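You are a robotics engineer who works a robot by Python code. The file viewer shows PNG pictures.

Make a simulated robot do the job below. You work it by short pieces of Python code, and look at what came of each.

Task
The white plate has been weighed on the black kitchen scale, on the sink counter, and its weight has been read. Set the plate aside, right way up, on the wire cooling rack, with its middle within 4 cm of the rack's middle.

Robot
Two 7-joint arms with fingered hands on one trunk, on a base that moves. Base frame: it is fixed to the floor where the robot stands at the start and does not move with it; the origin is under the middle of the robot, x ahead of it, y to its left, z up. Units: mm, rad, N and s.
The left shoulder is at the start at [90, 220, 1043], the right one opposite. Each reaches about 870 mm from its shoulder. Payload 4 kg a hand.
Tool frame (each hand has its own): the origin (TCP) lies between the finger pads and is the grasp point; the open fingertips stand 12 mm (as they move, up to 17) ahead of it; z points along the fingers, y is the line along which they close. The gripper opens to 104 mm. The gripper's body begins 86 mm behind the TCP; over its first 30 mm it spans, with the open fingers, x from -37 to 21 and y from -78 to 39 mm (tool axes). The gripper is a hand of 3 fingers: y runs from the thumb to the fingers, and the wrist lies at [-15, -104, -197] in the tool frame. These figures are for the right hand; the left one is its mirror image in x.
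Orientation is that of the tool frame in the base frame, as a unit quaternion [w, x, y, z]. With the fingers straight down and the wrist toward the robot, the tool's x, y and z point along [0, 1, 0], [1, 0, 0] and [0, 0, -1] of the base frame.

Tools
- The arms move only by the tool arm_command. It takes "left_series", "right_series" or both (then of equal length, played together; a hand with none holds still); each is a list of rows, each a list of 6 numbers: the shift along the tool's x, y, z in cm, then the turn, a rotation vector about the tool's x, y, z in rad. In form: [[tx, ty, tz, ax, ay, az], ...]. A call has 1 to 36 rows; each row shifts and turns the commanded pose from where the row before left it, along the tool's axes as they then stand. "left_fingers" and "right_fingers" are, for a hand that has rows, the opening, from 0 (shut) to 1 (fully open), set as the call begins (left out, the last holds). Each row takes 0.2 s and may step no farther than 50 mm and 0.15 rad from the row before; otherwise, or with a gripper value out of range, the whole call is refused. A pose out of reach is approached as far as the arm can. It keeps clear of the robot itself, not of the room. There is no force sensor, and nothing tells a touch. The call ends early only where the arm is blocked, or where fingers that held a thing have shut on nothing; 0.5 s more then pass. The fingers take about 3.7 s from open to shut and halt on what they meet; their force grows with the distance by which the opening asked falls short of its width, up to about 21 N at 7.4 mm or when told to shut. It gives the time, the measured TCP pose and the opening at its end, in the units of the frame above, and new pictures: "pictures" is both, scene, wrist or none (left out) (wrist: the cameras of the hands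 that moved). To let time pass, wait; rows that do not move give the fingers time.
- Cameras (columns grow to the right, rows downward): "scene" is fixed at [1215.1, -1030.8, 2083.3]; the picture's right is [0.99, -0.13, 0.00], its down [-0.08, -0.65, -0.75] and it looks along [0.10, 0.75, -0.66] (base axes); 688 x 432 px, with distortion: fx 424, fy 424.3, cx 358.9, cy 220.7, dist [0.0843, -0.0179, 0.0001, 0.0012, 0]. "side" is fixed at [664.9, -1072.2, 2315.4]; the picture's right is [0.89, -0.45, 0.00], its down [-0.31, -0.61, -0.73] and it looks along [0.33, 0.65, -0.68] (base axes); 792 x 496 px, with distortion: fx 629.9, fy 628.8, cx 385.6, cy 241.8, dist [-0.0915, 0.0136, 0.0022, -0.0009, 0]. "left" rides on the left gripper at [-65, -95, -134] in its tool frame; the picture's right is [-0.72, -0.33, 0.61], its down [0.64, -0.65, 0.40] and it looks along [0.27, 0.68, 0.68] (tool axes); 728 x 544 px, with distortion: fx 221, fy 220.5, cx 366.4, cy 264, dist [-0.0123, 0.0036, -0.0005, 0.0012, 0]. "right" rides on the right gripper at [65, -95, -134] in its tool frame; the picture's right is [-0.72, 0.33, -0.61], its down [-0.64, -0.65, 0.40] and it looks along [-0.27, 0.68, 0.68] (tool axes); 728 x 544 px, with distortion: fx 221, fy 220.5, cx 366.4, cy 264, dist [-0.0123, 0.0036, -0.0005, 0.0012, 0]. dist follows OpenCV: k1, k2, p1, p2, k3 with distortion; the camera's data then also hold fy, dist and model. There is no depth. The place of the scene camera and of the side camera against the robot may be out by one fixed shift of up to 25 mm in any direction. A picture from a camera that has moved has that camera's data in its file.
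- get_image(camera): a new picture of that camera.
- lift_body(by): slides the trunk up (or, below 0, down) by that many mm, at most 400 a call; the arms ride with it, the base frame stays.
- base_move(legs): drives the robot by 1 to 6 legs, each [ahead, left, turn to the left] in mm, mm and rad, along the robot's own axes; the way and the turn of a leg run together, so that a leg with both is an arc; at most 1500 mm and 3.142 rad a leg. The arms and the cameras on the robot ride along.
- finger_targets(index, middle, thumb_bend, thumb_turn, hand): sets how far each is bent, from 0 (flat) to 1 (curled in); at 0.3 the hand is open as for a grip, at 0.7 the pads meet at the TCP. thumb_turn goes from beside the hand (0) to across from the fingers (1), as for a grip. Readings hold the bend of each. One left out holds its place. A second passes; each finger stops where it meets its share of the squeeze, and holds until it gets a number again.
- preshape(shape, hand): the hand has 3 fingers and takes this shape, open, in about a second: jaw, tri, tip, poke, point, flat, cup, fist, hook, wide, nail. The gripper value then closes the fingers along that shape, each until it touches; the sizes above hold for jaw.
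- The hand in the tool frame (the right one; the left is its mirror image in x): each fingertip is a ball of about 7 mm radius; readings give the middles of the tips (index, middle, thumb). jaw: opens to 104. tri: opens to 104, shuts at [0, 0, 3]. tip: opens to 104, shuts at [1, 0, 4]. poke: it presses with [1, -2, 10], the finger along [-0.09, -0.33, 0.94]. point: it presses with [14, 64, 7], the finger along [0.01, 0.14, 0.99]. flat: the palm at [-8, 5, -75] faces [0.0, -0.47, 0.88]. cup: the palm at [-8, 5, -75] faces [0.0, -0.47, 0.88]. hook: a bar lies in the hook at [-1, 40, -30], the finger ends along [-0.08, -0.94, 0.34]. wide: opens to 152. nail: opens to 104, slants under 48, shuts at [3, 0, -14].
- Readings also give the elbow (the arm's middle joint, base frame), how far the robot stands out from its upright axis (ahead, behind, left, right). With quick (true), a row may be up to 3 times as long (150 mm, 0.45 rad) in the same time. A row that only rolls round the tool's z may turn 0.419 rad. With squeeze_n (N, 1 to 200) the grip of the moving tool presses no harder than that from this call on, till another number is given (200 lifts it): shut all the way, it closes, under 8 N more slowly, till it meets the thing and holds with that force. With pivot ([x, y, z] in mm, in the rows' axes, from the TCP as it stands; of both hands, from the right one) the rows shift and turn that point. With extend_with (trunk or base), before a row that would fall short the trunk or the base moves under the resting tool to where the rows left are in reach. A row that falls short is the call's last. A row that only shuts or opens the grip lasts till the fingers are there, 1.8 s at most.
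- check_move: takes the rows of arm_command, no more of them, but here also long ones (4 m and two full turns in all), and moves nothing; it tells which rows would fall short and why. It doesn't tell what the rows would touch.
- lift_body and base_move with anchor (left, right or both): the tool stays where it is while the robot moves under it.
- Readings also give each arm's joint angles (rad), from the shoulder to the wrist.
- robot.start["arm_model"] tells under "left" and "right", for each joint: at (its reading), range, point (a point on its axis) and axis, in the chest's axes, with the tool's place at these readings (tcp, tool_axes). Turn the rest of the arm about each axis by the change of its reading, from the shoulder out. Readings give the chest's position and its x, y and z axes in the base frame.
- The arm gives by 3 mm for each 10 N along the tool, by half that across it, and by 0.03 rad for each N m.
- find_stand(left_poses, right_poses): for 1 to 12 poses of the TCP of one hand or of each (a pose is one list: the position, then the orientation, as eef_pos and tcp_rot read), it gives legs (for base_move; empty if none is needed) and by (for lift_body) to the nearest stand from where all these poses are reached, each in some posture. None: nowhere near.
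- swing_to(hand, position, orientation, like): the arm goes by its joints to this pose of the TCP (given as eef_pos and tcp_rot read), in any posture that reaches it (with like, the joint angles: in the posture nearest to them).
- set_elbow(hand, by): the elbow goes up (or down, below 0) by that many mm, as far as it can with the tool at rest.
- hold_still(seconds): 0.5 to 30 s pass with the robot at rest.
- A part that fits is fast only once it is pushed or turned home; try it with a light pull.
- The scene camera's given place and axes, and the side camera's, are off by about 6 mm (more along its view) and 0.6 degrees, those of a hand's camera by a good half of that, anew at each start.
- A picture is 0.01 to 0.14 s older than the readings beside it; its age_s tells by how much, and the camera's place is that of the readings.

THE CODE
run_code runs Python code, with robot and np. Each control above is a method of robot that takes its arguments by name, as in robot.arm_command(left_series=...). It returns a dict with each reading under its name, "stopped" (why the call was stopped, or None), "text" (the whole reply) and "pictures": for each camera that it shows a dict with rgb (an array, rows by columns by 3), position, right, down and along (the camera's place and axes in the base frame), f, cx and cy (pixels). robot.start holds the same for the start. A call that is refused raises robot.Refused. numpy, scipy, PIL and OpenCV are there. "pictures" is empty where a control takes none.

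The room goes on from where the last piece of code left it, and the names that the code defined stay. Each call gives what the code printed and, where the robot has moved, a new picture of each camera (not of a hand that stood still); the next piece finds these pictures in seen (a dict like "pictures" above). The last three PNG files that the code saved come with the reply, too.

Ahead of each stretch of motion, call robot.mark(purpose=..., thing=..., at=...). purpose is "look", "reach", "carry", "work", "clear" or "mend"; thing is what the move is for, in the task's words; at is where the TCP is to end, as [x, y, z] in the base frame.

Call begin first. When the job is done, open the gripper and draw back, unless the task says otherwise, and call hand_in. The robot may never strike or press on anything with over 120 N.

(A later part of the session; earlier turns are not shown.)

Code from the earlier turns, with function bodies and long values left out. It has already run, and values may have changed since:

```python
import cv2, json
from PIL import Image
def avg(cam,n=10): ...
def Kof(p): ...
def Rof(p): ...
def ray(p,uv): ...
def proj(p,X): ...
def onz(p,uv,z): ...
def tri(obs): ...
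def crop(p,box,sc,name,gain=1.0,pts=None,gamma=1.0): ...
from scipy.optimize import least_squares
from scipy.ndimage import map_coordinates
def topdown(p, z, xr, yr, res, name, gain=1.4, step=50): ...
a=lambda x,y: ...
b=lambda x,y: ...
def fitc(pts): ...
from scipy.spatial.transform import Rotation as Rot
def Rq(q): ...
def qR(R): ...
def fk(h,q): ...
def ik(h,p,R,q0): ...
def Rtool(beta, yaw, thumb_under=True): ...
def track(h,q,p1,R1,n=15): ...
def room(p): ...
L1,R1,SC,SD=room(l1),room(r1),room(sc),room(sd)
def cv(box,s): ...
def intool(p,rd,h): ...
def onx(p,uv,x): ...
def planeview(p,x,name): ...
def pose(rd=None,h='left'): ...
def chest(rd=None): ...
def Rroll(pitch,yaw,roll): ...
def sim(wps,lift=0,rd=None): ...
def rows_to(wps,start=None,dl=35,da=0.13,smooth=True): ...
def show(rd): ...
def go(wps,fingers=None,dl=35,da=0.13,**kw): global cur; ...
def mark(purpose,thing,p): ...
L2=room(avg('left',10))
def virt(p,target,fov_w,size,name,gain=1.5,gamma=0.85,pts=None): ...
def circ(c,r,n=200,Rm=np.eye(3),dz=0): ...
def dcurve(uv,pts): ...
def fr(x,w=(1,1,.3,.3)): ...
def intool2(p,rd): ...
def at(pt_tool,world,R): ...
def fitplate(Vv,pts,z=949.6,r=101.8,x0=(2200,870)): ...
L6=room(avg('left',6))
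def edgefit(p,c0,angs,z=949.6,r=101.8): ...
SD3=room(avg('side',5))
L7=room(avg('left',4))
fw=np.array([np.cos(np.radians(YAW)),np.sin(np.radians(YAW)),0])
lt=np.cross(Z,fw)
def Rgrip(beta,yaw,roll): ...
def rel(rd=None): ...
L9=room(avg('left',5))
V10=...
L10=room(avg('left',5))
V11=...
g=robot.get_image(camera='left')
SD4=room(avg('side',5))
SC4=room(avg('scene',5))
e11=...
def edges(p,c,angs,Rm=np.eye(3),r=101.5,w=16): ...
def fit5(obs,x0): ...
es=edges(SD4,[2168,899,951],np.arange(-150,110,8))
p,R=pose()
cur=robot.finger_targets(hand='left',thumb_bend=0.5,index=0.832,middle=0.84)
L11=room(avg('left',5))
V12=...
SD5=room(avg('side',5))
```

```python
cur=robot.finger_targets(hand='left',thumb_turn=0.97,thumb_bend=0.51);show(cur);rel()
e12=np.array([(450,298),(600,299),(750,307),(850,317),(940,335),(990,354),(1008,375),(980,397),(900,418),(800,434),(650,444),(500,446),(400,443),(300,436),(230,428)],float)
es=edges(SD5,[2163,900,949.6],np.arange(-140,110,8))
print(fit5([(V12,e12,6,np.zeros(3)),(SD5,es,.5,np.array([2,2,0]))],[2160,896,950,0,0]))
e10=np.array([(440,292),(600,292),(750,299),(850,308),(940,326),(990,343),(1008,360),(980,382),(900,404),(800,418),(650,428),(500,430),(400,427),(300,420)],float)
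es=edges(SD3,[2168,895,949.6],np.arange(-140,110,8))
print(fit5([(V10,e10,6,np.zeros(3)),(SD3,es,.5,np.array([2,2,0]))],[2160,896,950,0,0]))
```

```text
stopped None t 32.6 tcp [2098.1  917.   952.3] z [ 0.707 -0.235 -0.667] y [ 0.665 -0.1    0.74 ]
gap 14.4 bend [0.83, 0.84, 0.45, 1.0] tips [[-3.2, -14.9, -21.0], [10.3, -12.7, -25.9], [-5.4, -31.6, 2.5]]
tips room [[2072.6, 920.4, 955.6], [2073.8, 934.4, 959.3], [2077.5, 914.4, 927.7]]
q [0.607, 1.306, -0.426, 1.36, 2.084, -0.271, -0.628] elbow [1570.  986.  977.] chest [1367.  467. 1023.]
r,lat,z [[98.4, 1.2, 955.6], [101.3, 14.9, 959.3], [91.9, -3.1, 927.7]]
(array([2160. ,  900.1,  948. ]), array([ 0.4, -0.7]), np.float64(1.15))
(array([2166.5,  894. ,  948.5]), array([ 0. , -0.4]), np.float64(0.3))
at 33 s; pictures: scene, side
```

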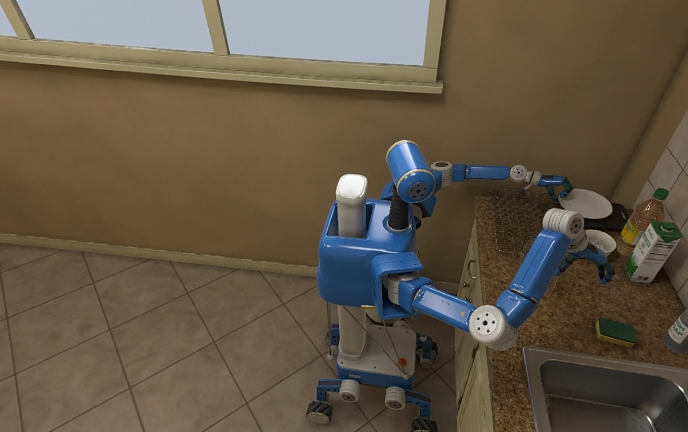

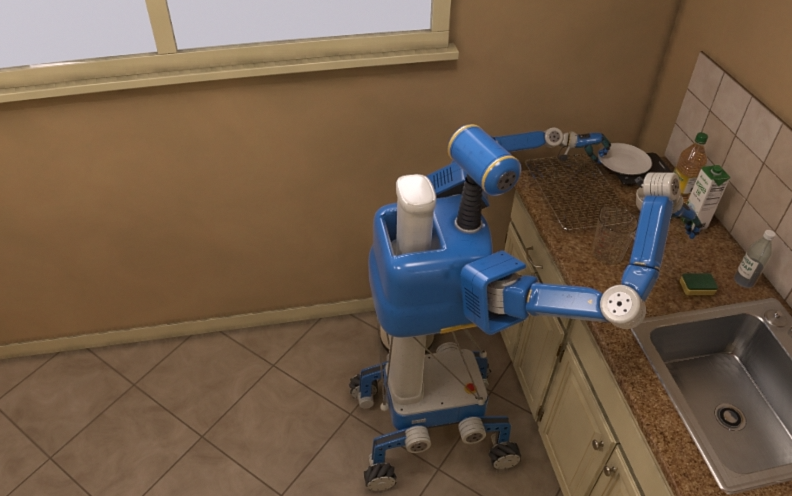

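```python
PC=np.array([2160,899.,0])
p,R=pose()
g3=p+8*fw+1.5*lt+[0,0,-3.3]
mark("reach","white plate",g3)
go([(g3,R)],dl=5);rel()
cur=robot.finger_targets(hand='left',thumb_bend=0.56);show(cur);rel()
L12=room(avg('left',5));rd12=cur
V13=virt(L12,[2100,895,945],180,(1100,800),'a.png',pts=np.r_[circ([2160,899,948.3],101.6,60),[[2126.6,802.6,931.9]]],gain=1.8)
```

```text
2 rows
stopped None t 33.6 tcp [2104.2  915.5  948.4] z [ 0.704 -0.239 -0.669] y [ 0.667 -0.1    0.738]
gap 15.6 bend [0.83, 0.84, 0.44, 1.0] tips [[-3.2, -14.9, -21.0], [10.3, -12.7, -25.9], [-7.2, -33.9, 1.5]]
tips room [[2078.7, 918.9, 951.7], [2080.0, 932.9, 955.4], [2080.9, 911.6, 923.0]]
q [0.628, 1.276, -0.429, 1.328, 2.075, -0.283, -0.642] elbow [1578.  980.  970.] chest [1366.  467. 1023.]
r,lat,z [[83.6, -4.7, 951.7], [86.5, 9.0, 955.4], [79.4, -11.1, 923.0]]
stopped None t 34.9 tcp [2104.5  915.5  947.9] z [ 0.706 -0.238 -0.667] y [ 0.665 -0.1    0.74 ]
gap 11.9 bend [0.83, 0.84, 0.46, 1.0] tips [[-3.2, -14.9, -21.0], [10.3, -12.7, -25.9], [-8.6, -26.8, 2.4]]
tips room [[2079.0, 918.9, 951.2], [2080.3, 932.9, 954.9], [2086.3, 909.3, 927.2]]
q [0.628, 1.274, -0.431, 1.328, 2.075, -0.281, -0.644] elbow [1578.  980.  970.] chest [1367.  468. 1023.]
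r,lat,z [[83.3, -4.6, 951.2], [86.2, 9.1, 954.9], [73.5, -11.7, 927.2]]
at 35 s; pictures: scene, left, side, a.png
```

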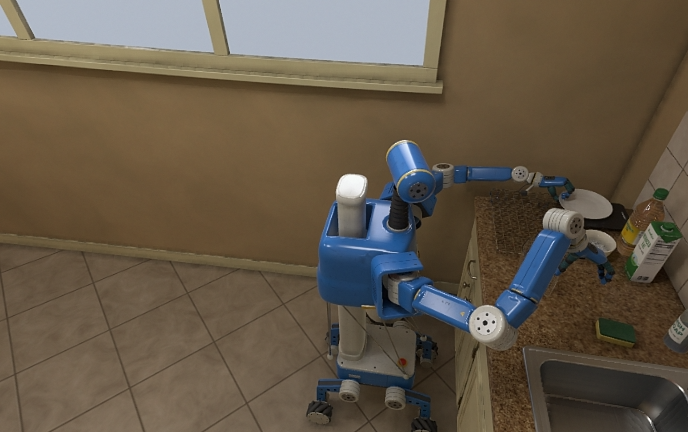

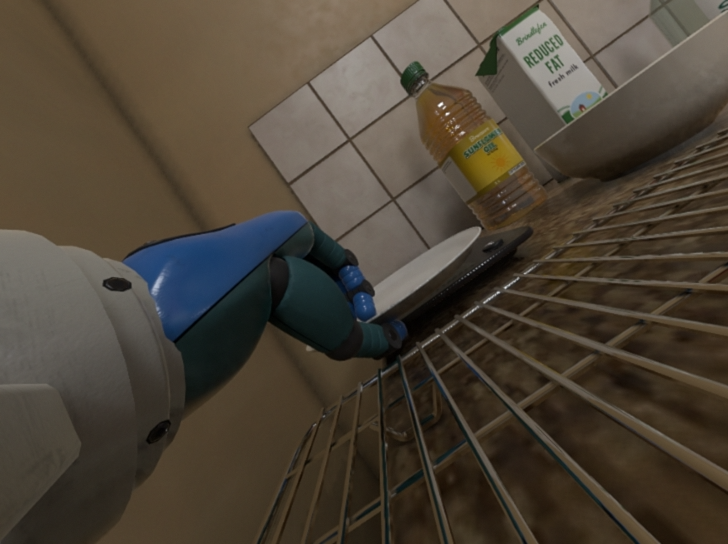

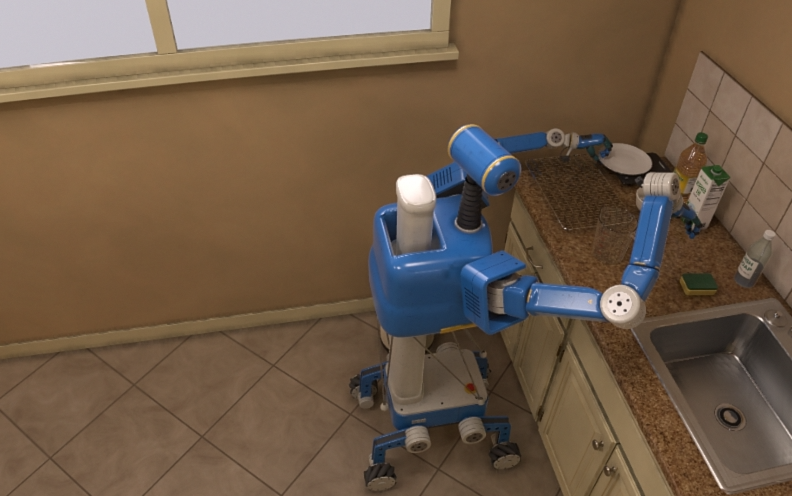

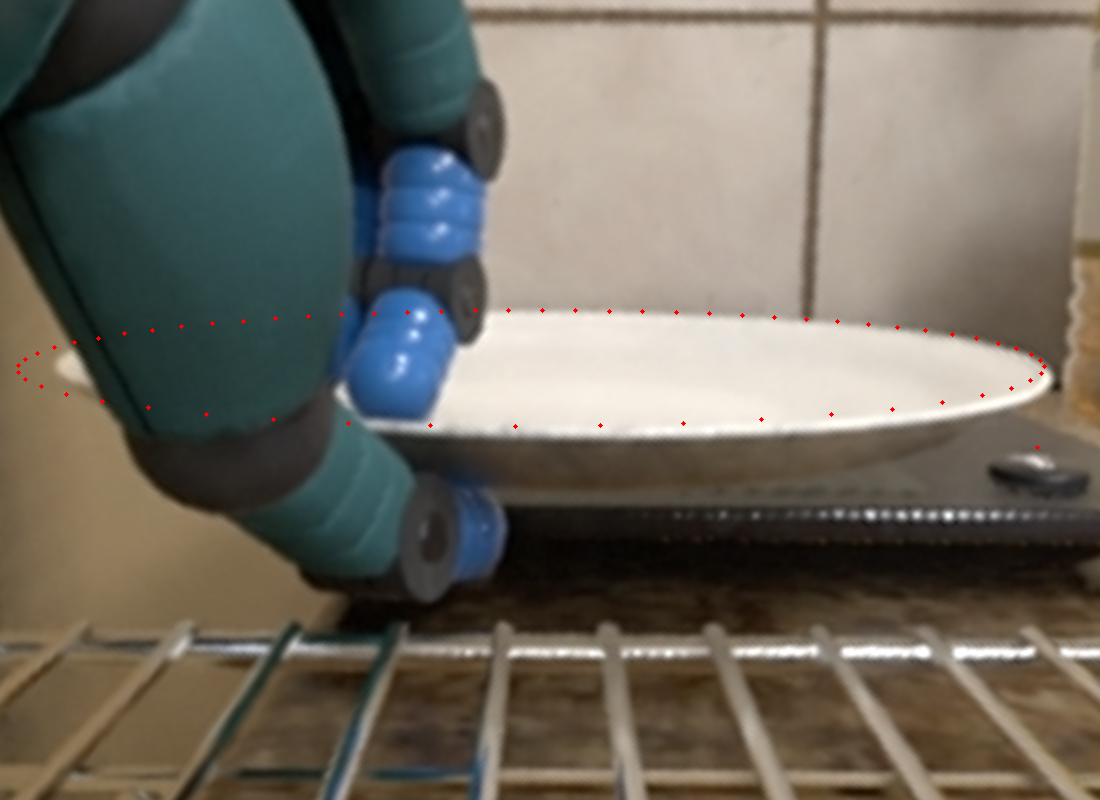

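```python
e13=np.array([(55,370),(75,352),(80,393),(500,311),(600,311),(750,316),(850,323),(950,338),(1020,355),(1054,379),(1020,400),(950,416),(850,429),(750,436),(600,439),(500,437),(400,434)],float)
SD6=room(avg('side',5));es=edges(SD6,[2166,897,949.6],np.arange(-140,110,8))
print(fit5([(V13,e13,6,np.zeros(3)),(SD6,es,.5,np.array([2,2,1.3]))],[2160,896,950,0,0]))
cur=robot.finger_targets(hand='left',thumb_turn=1.0);show(cur);rel()
L13=room(avg('left',5));rd13=cur
V14=virt(L13,[2100,895,945],180,(1100,800),'a.png',pts=np.r_[circ([2160,899,948.3],101.6,60),[[2126.6,802.6,931.9]],np.array(cur['left_fingertips'])@pose()[1].T+pose()[0]],gain=1.8)
```

```text
(array([2159.9,  898. ,  947.4]), array([ 0.1, -0.4]), np.float64(1.06))
stopped None t 35.9 tcp [2104.5  915.4  948.2] z [ 0.706 -0.238 -0.667] y [ 0.665 -0.1    0.74 ]
gap 11.6 bend [0.83, 0.84, 0.47, 1.0] tips [[-3.2, -14.9, -21.0], [10.3, -12.7, -25.9], [-8.4, -25.7, 2.4]]
tips room [[2079.0, 918.8, 951.5], [2080.3, 932.8, 955.2], [2087.1, 909.3, 928.3]]
q [0.628, 1.276, -0.431, 1.328, 2.075, -0.281, -0.642] elbow [1578.  980.  970.] chest [1367.  468. 1023.]
r,lat,z [[83.3, -4.7, 951.5], [86.1, 9.0, 955.2], [72.8, -11.5, 928.3]]
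at 36 s; pictures: scene, side, a.png
```

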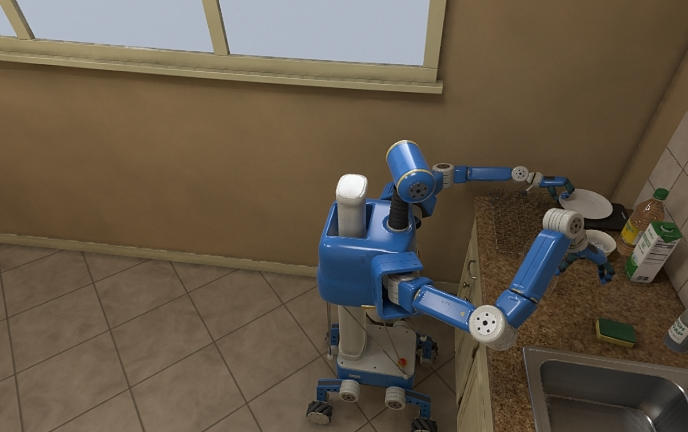

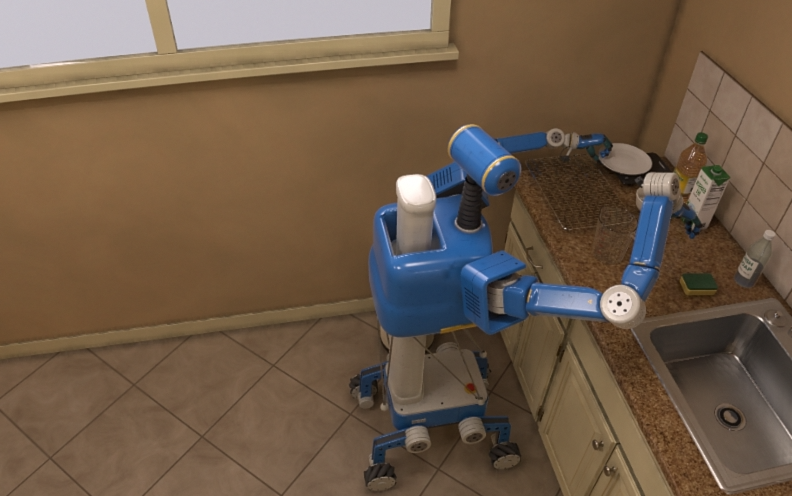

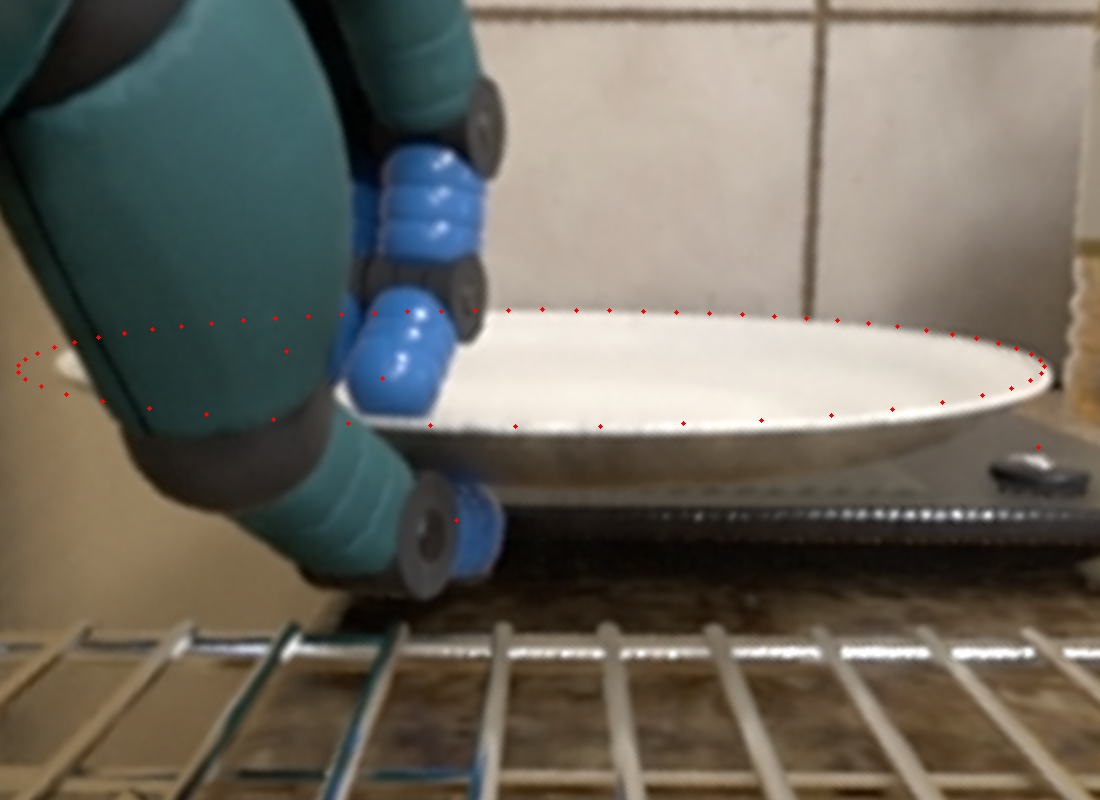

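```python
cur=robot.finger_targets(hand='left',thumb_bend=0.61);show(cur);rel()
def look(name='a.png',tgt=[2100,895,945],w=180,c=[2160,899,948.3]):
    L=room(avg('left',5))
    return L,virt(L,tgt,w,(1100,800),name,pts=np.r_[circ(c,101.6,60),[[2126.6,802.6,931.9]],np.array(cur['left_fingertips'])@pose()[1].T+pose()[0]],gain=1.8)
L14,V15=look();rd14=cur
print(cur['text'][:300])
```

```text
stopped None t 37.0 tcp [2104.8  915.3  947.9] z [ 0.704 -0.235 -0.67 ] y [ 0.668 -0.1    0.738]
gap 10.8 bend [0.83, 0.84, 0.46, 1.0] tips [[-5.5, -15.3, -20.6], [9.2, -13.3, -24.7], [-5.1, -25.3, 3.1]]
tips room [[2078.7, 916.3, 950.9], [2080.7, 931.3, 953.8], [2088.8, 912.2, 927.6]]
q [0.628, 1.274, -0.431, 1.328, 2.075, -0.283, -0.644] elbow [1579.  980.  974.] chest [1367.  467. 1023.]
r,lat,z [[82.8, -7.2, 950.9], [85.3, 7.7, 953.8], [71.9, -8.2, 927.6]]
time: 37.0
left_eef_pos: [2278.6, 275.2, 947.9]
left_tcp_rot: [0.371, 0.785, 0.468, 0.166]
left_finger_gap: 10.8
left_shape: fingers
left_bend: [0.83, 0.84, 0.46, 1.0]
left_fingertips: [[-5.5, -15.3, -20.6], [9.2, -13.3, -24.7], [-5.1, -25.3, 3.1]]
left_joint angles: [0.628, 1.274, -0.431, 1.328, 2.
at 37 s; pictures: scene, side, a.png
```

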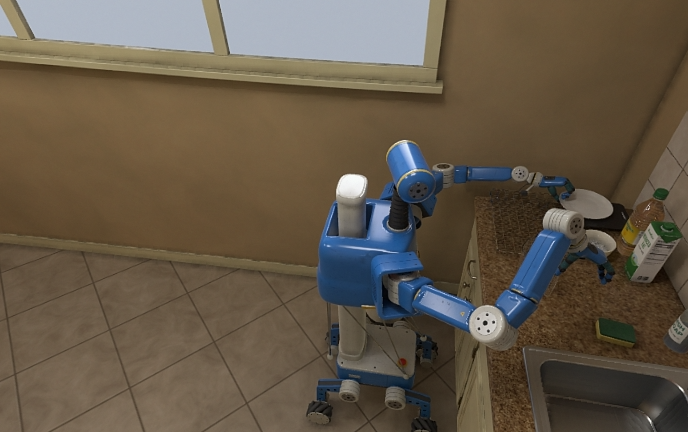

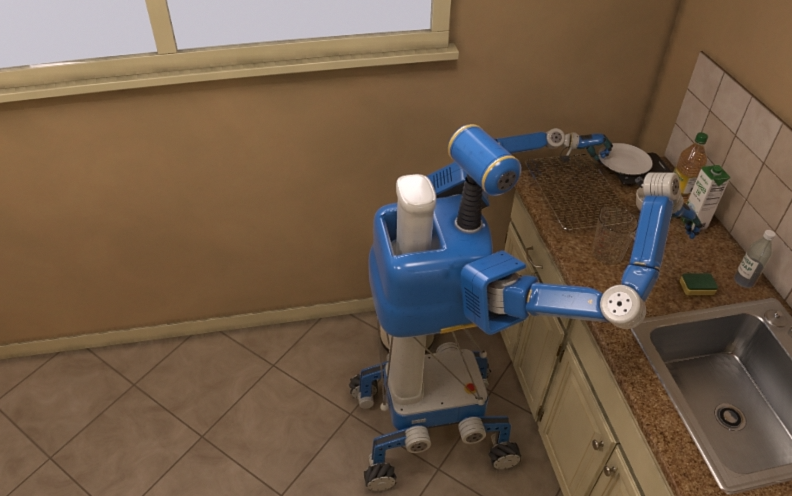

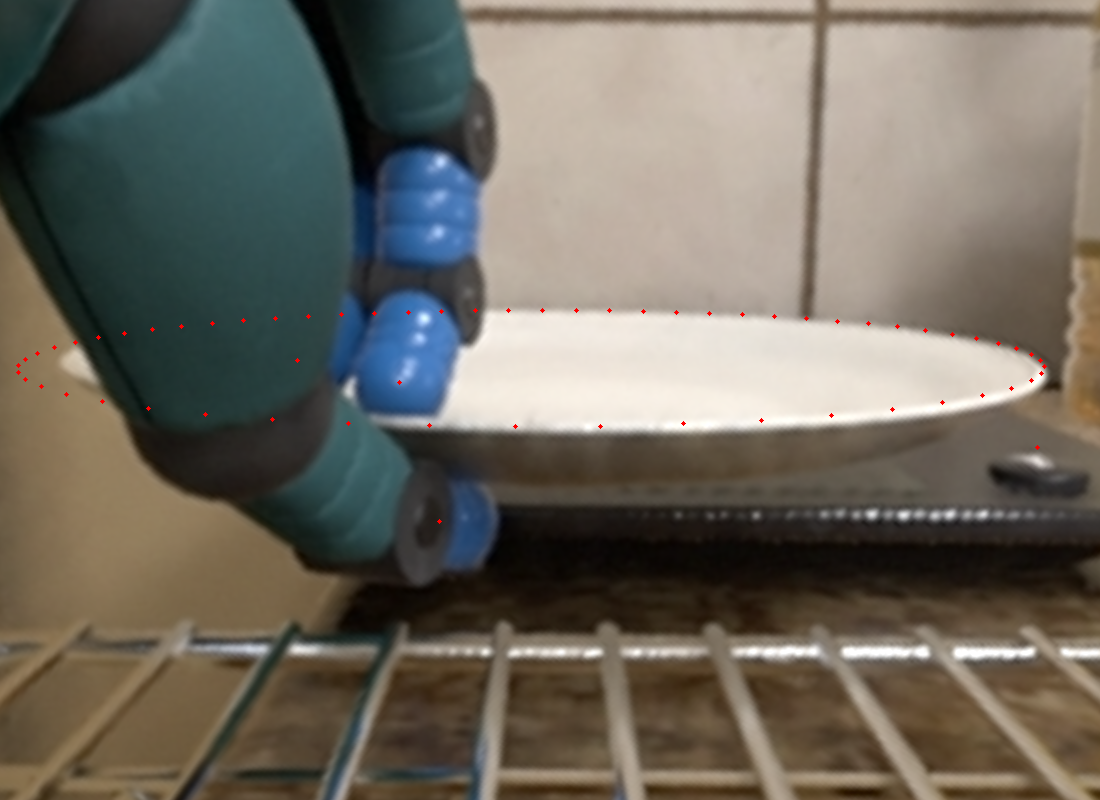

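```python
cur=robot.finger_targets(hand='left',thumb_bend=0.67);show(cur);rel()
L15,V16=look();rd15=cur
```

```text
stopped None t 38.3 tcp [2104.7  915.5  948. ] z [ 0.705 -0.237 -0.668] y [ 0.666 -0.101  0.739]
gap 12.6 bend [0.83, 0.84, 0.45, 1.0] tips [[-4.0, -14.8, -20.9], [9.2, -13.3, -24.7], [-6.2, -26.0, 4.5]]
tips room [[2079.1, 918.1, 951.4], [2080.7, 931.6, 953.9], [2089.1, 911.0, 926.3]]
q [0.628, 1.274, -0.431, 1.328, 2.075, -0.281, -0.644] elbow [1579.  979.  972.] chest [1367.  467. 1023.]
r,lat,z [[82.9, -5.4, 951.4], [85.4, 7.9, 953.9], [71.4, -9.2, 926.3]]
at 38 s; pictures: scene, side, a.png
```

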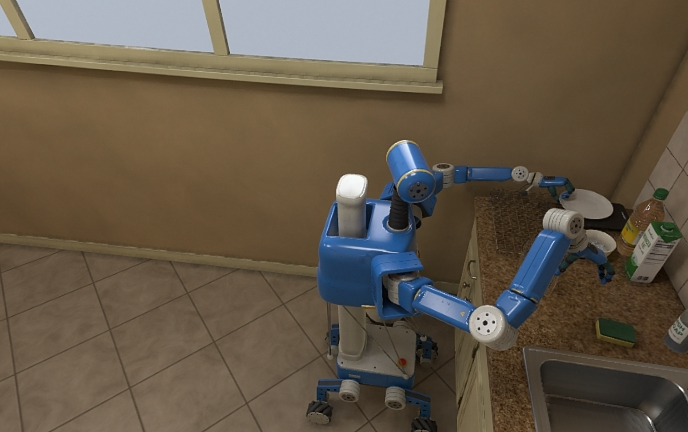

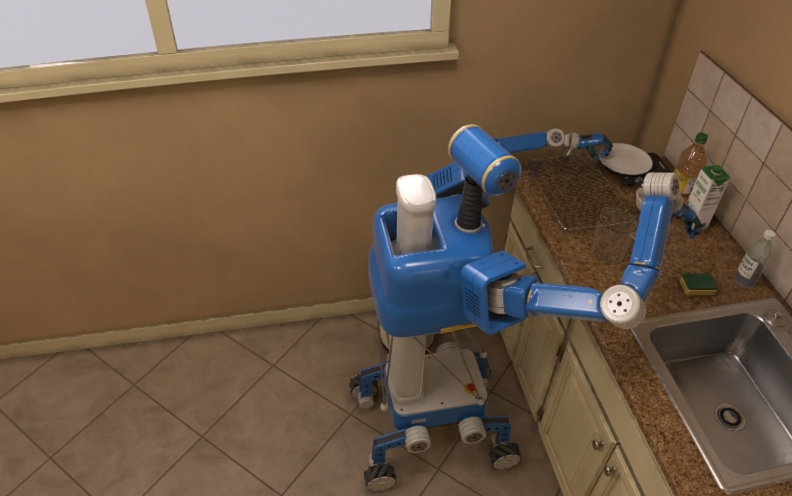

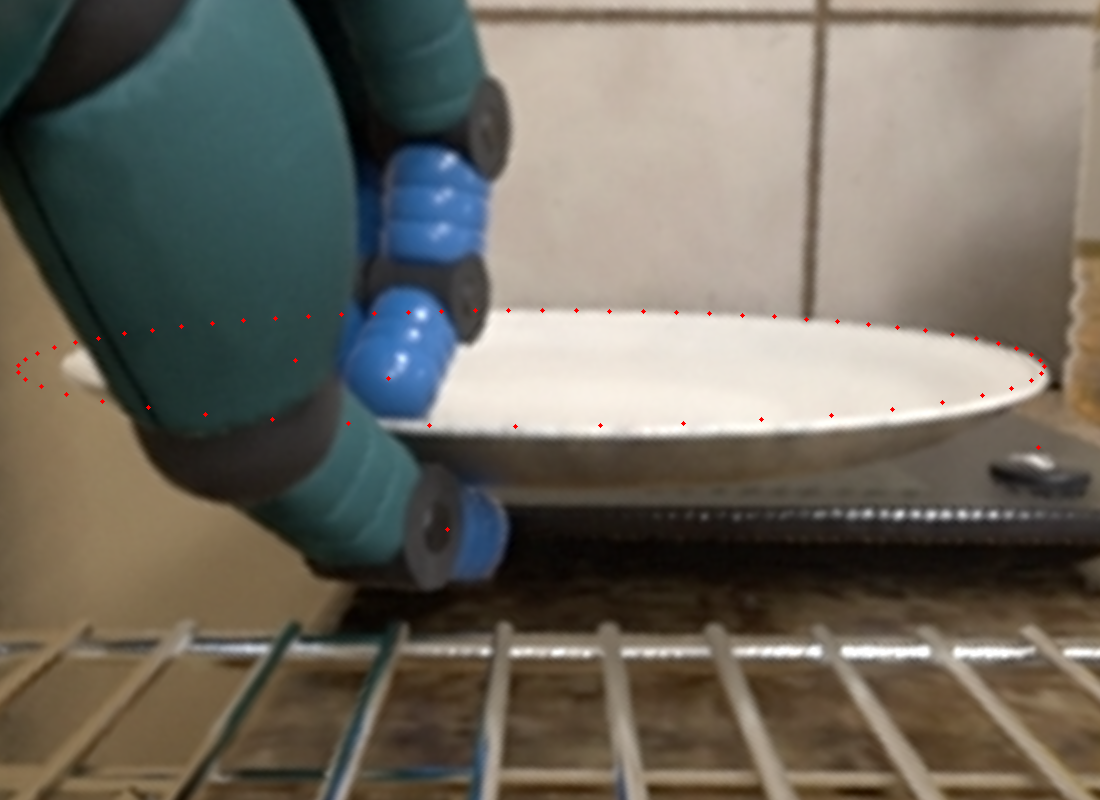

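```python
p,R=pose()
mark("carry","white plate",[1872,800,960])
go([(p+[0,0,14],R)],dl=5);rel()
L16,V17=look(tgt=[2100,895,955],c=[2160,899,962.3]);rd16=cur
SD7=room(avg('side',5));SC7=room(avg('scene',5))
crop(SC7,(520,160,630,230),10,'b.png',1.8)
```

```text
3 rows
stopped None t 39.5 tcp [2105.   915.4  962. ] z [ 0.705 -0.24  -0.668] y [ 0.666 -0.1    0.739]
gap 13.3 bend [0.83, 0.84, 0.43, 1.0] tips [[-5.3, -15.2, -21.1], [9.2, -13.3, -24.7], [-7.3, -27.7, 3.9]]
tips room [[2078.8, 916.8, 965.3], [2081.0, 931.5, 967.8], [2087.6, 910.1, 939.6]]
q [0.656, 1.3, -0.452, 1.333, 2.061, -0.286, -0.6] elbow [1578.  979.  983.] chest [1367.  467. 1023.]
r,lat,z [[82.9, -6.7, 965.3], [85.0, 8.0, 967.8], [72.5, -10.5, 939.6]]
at 39 s; pictures: scene, left, side, a.png, b.png
```

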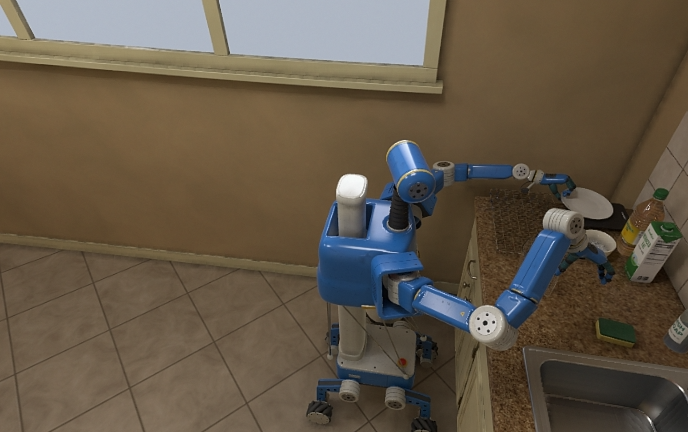

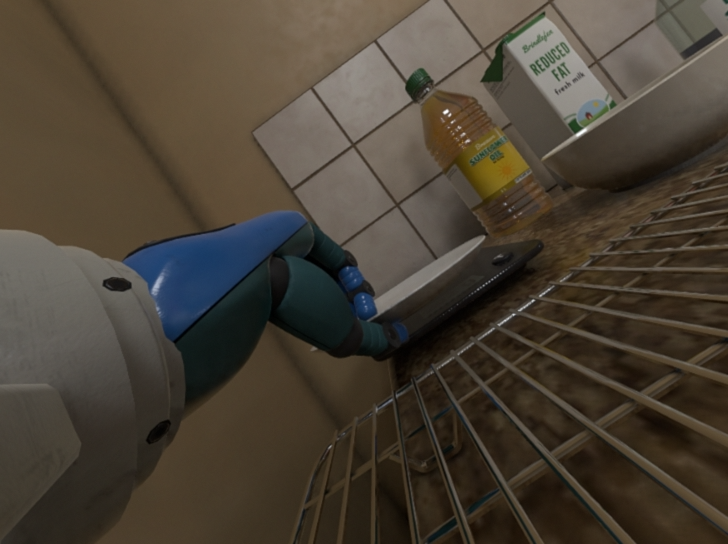

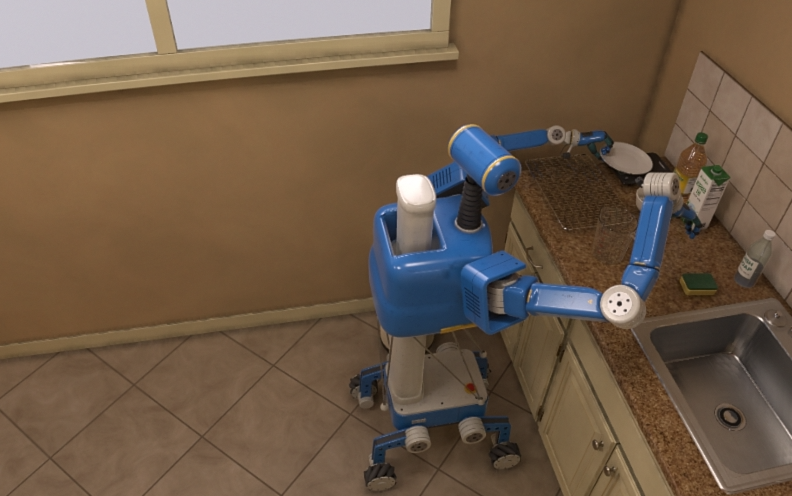

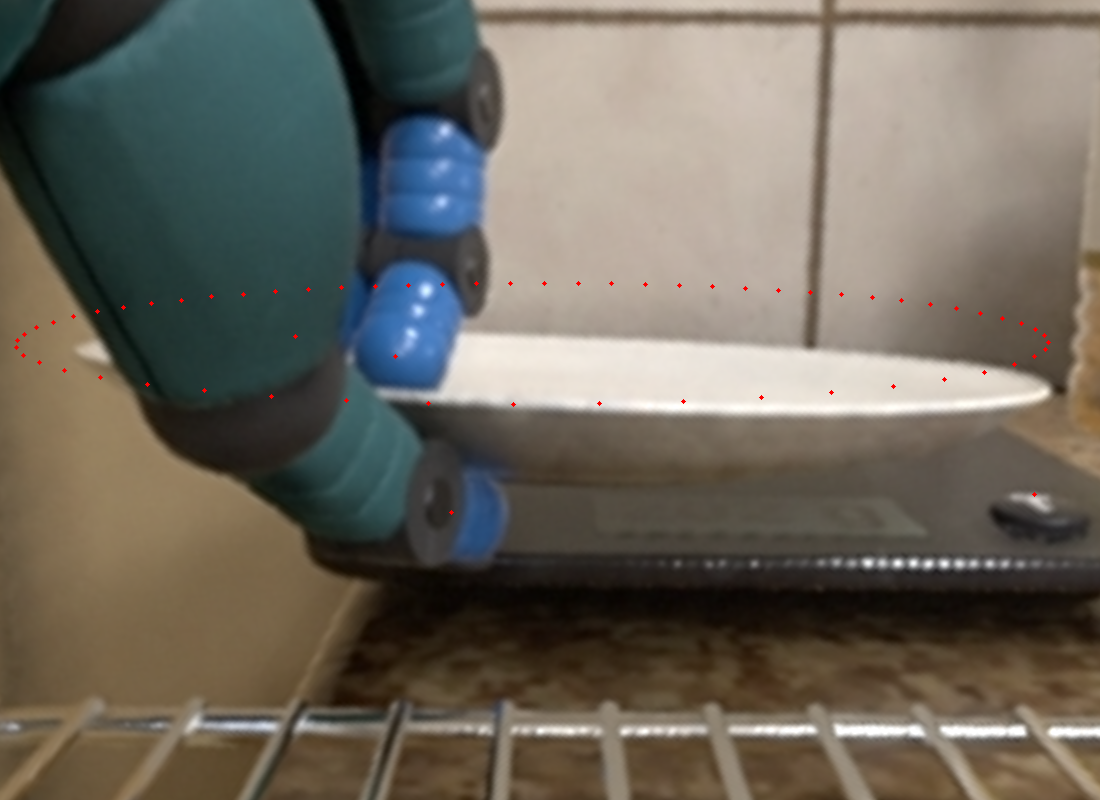

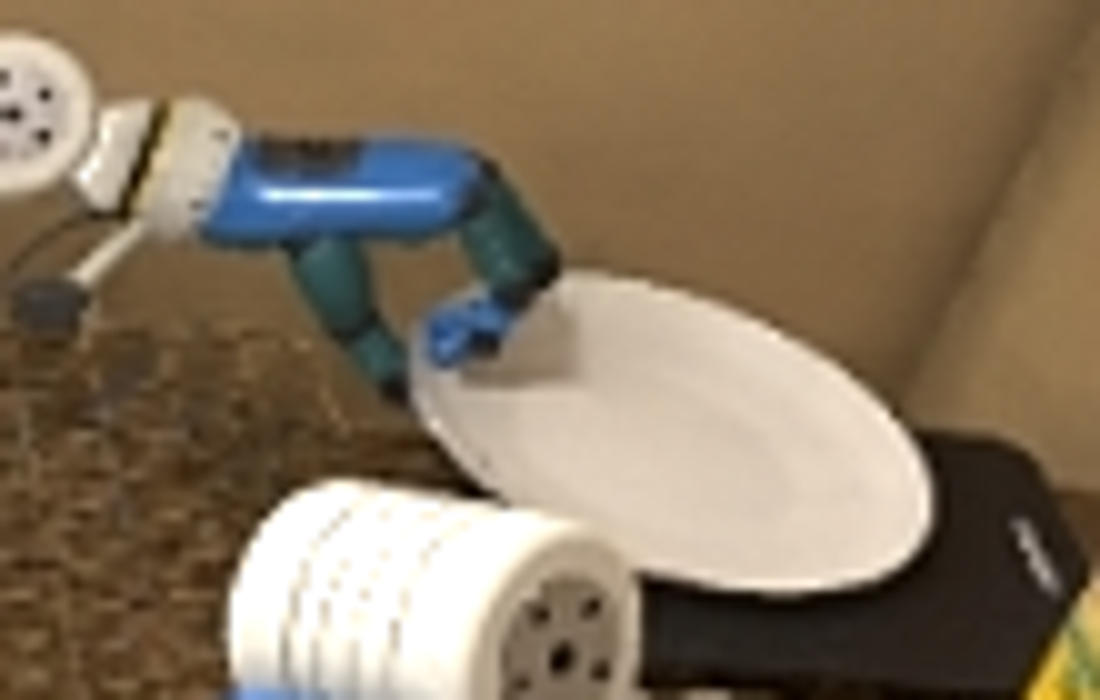

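```python
def disp(n=25,name='a.png'):
    L=room(avg('left',n))
    xs=np.arange(2145,2105,-.15);ys=np.arange(895,815,-.15);X,Y=np.meshgrid(xs,ys,indexing='ij')
    uv=proj(L,np.c_[X.ravel(),Y.ravel(),np.full(X.size,928.3)]).reshape(*X.shape,2).astype(np.float32)
    g=cv2.remap(L['rgb'].mean(2).astype(np.float32),uv[...,0],uv[...,1],cv2.INTER_CUBIC)
    lo,hi=np.percentile(g,[2,98]);Image.fromarray((np.clip((g-lo)/(hi-lo),0,1)*255).astype(np.uint8)).save(name)
disp()
e17=np.array([(75,350),(95,343),(100,362),(470,333),(600,336),(750,343),(850,351),(950,363),(1020,375),(1052,391),(1020,405),(950,411),(850,415),(750,415),(600,412),(500,407),(400,401)],float)
es=edges(SD7,[2162,897,957],np.arange(-140,110,8),Rm=Rot.from_rotvec([.04,.06,0]).as_matrix())
c,ang,_=res=fit5([(V17,e17,6,np.zeros(3)),(SD7,es,.5,np.array([2,2,1.3]))],[2160,896,955,0,0]);print(res)
print('foot low',circ(c,47,Rm=Rot.from_rotvec(np.radians([*ang,0])).as_matrix(),dz=-20)[:,2].min())
```

```text
(array([2162.8,  896. ,  953.1]), array([1.7, 4.4]), np.float64(0.75))
foot low 929.3028717670062
at 39 s; pictures: a.png
```

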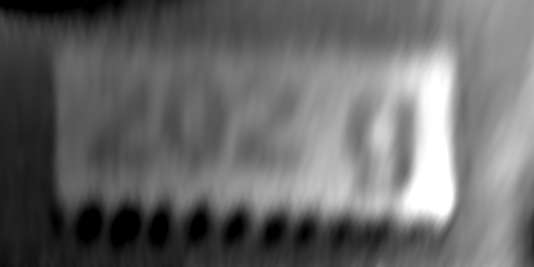

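```python
ims=[]
for n,L in [('A jaw.3',L1),('B jaw.59',L2),('C jaw.64',L6),('D .53',L7),('E .48',L9),('F .62',L10),('G .5',L11),('H .56',L12),('H2',L13),('I .61',L14),('J .67',L15),('K lift',L16)]:
    A=np.clip(255*(L['rgb'][250:405,262:425]*2.2/255)**.7,0,255).astype(np.uint8)
    A=cv2.resize(A,None,fx=3.5,fy=3.5,interpolation=cv2.INTER_CUBIC)
    for k in range(0,600,100):
        for m in range(0,600,100): cv2.drawMarker(A,(k,m),(255,255,0),cv2.MARKER_CROSS,8)
    cv2.putText(A,n,(5,530),0,.9,(255,255,255),2);ims.append(A)
for nm,k in(('a.png',0),('b.png',6)):
    Image.fromarray(np.vstack([np.hstack(ims[k:k+3]),np.hstack(ims[k+3:k+6])])).save(nm)
print(ims[0].shape)
```

```text
(542, 570, 3)
at 39 s; pictures: a.png, b.png
```

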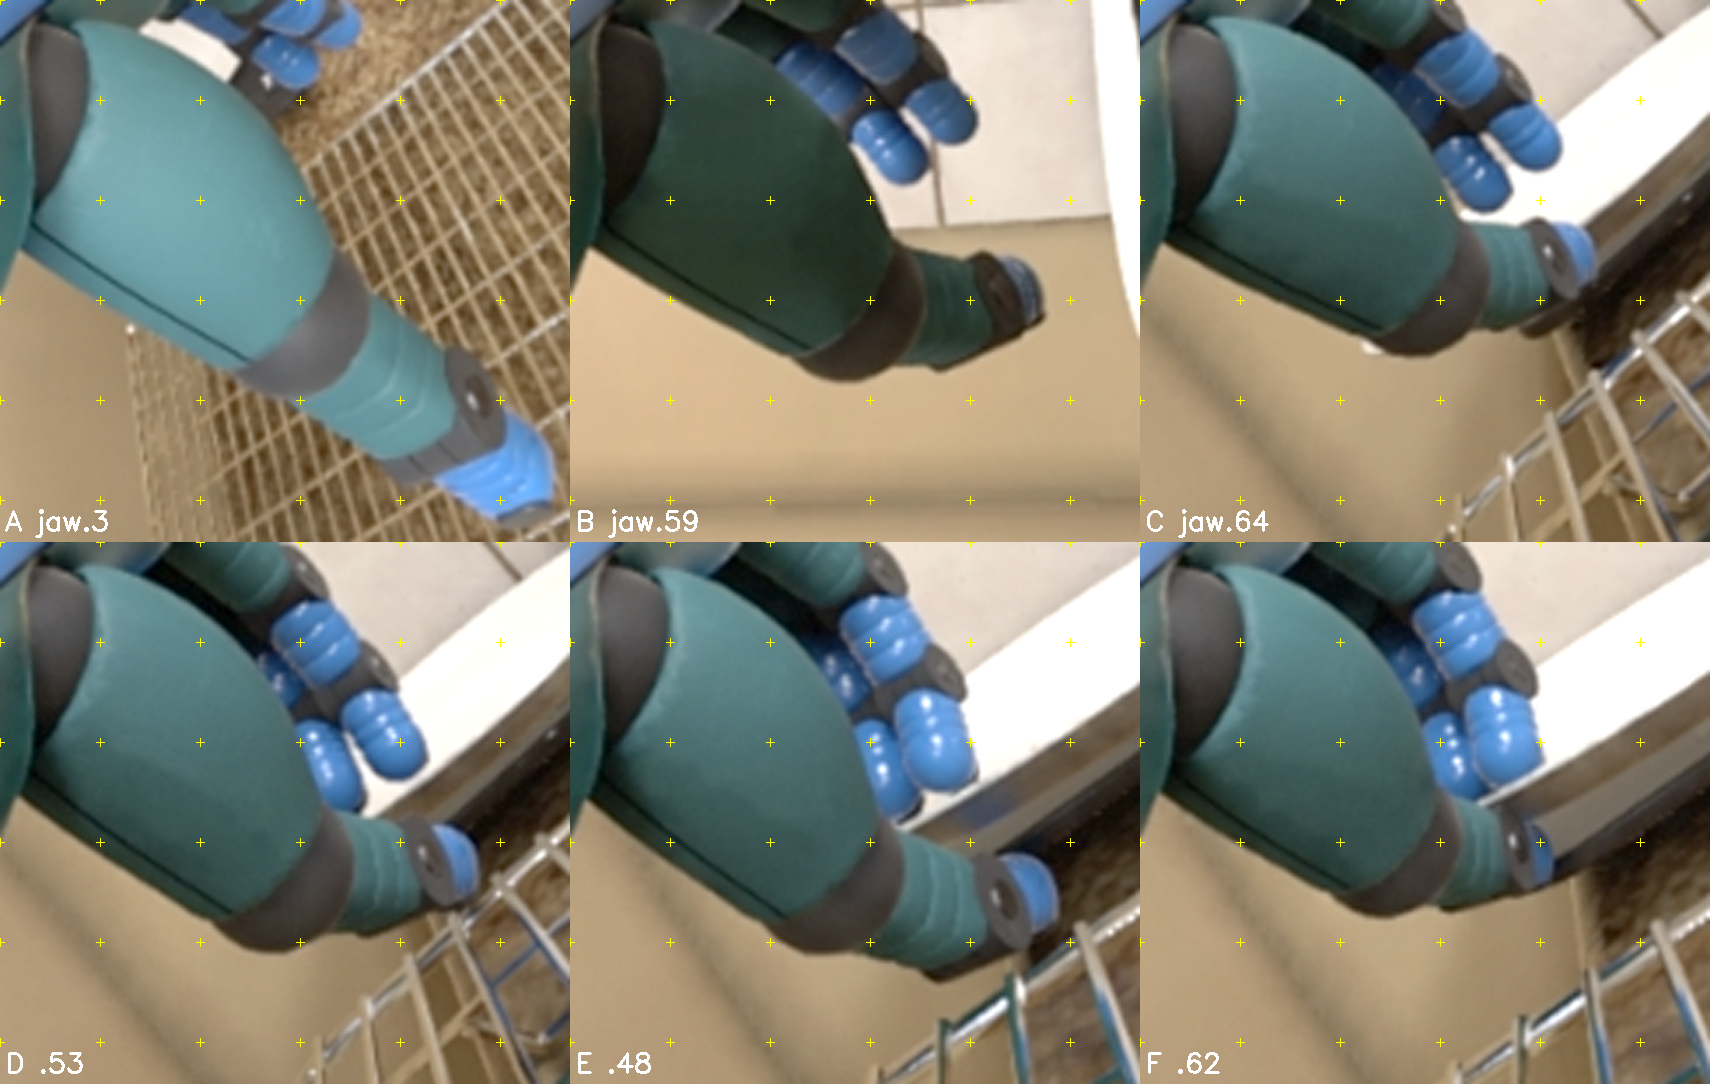

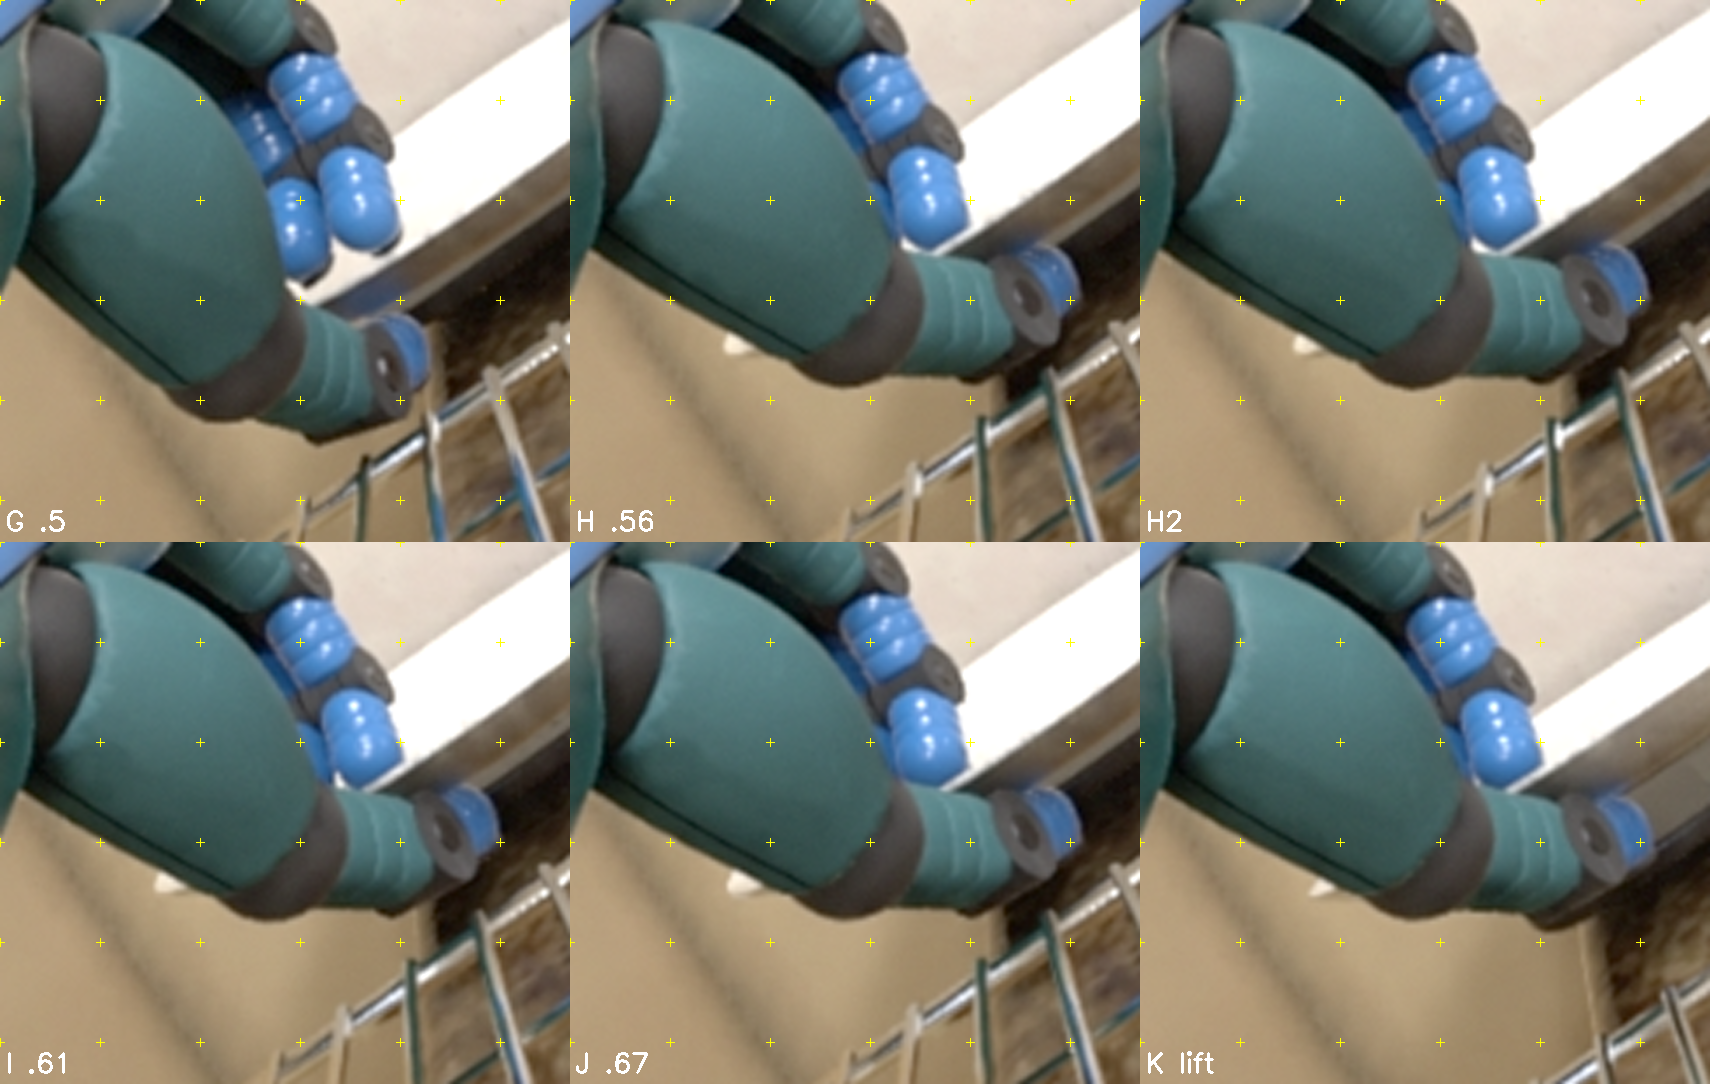

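```python
cur=robot.hold_still(seconds=1.0);show(cur);rel()
disp()
L17,V18=look('b.png',tgt=[2085,910,950],w=90,c=[2160,899,962.3])
```

```text
stopped None t 40.5 tcp [2105.   915.6  962.2] z [ 0.705 -0.237 -0.668] y [ 0.666 -0.101  0.739]
gap 14.3 bend [0.83, 0.84, 0.42, 1.0] tips [[-5.3, -15.2, -21.1], [9.2, -13.3, -24.7], [-5.7, -29.0, 3.7]]
tips room [[2078.7, 917.0, 965.5], [2080.9, 931.6, 968.1], [2086.9, 912.1, 938.8]]
q [0.656, 1.3, -0.45, 1.333, 2.061, -0.286, -0.6] elbow [1578.  979.  983.] chest [1367.  467. 1023.]
r,lat,z [[83.0, -6.6, 965.5], [85.1, 8.1, 968.1], [73.7, -8.8, 938.8]]
at 40 s; pictures: scene, side, a.png, b.png
```

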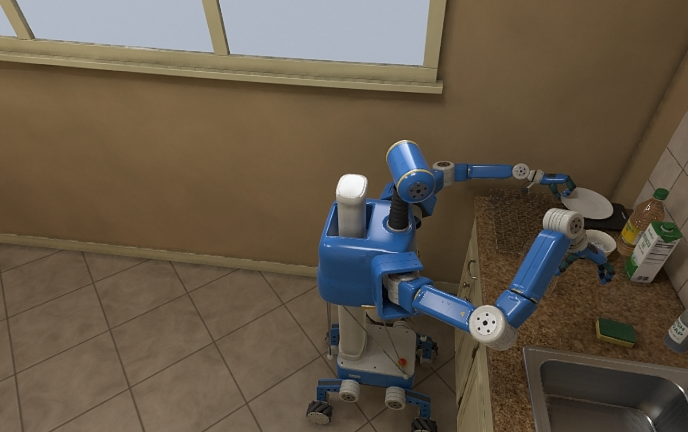

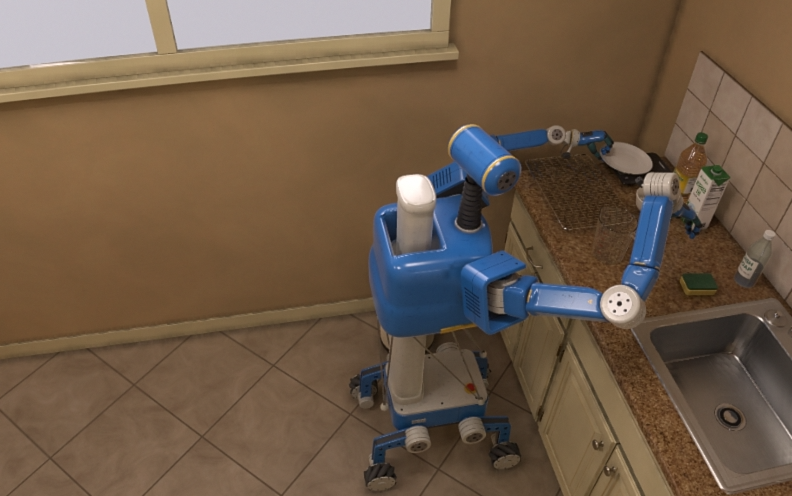

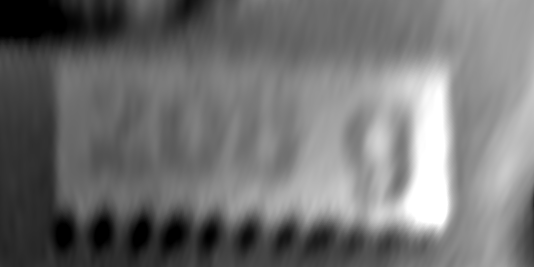

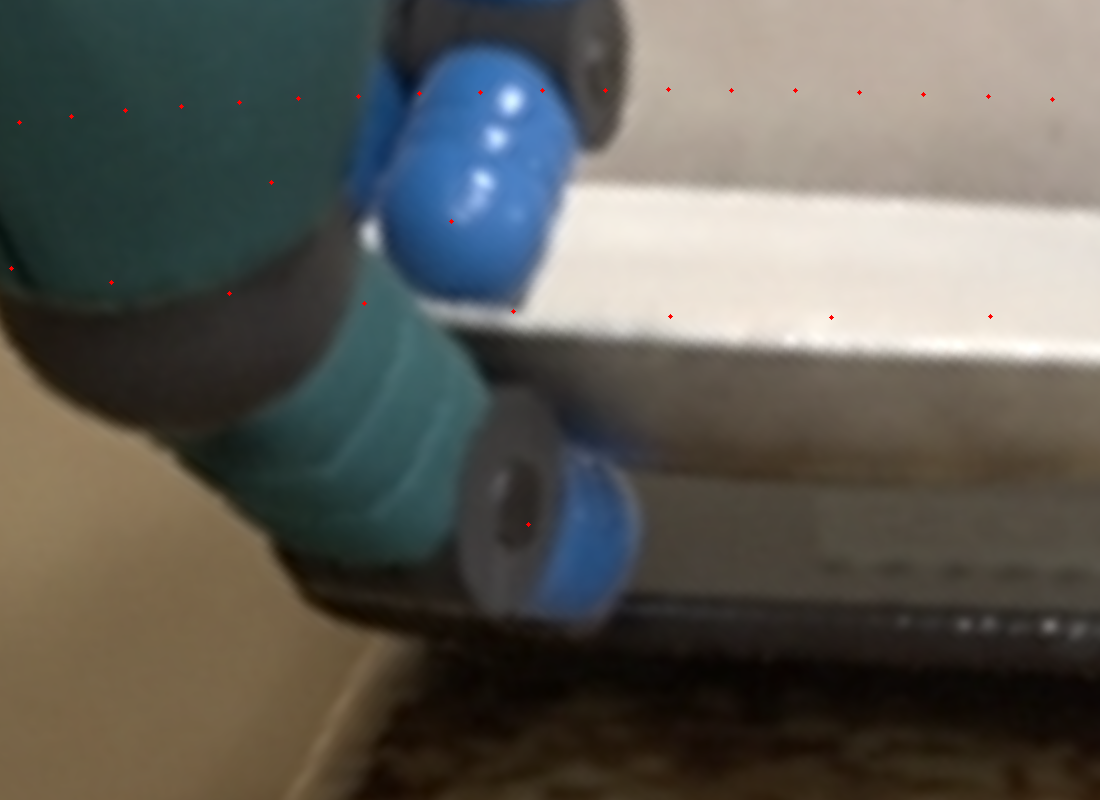

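```python
mark("mend","white plate",pose()[0])
cur=robot.finger_targets(hand='left',thumb_bend=0.77,index=0.85,middle=0.85);show(cur);rel()
disp()
L18,V19=look('b.png',tgt=[2100,895,955],c=[2160,899,962.3])
```

```text
stopped None t 41.7 tcp [2104.8  915.6  962.3] z [ 0.705 -0.237 -0.668] y [ 0.666 -0.101  0.739]
gap 18.1 bend [0.85, 0.85, 0.44, 1.0] tips [[-3.9, -16.5, -26.0], [9.1, -13.2, -27.6], [-5.0, -30.7, 3.6]]
tips room [[2074.5, 919.7, 967.8], [2078.7, 932.3, 970.2], [2085.6, 913.0, 937.6]]
q [0.656, 1.3, -0.452, 1.333, 2.061, -0.286, -0.6] elbow [1577.  980.  982.] chest [1367.  467. 1023.]
r,lat,z [[87.8, -5.2, 967.8], [87.5, 8.0, 970.2], [75.2, -8.3, 937.6]]
at 42 s; pictures: scene, left, side, a.png, b.png
```

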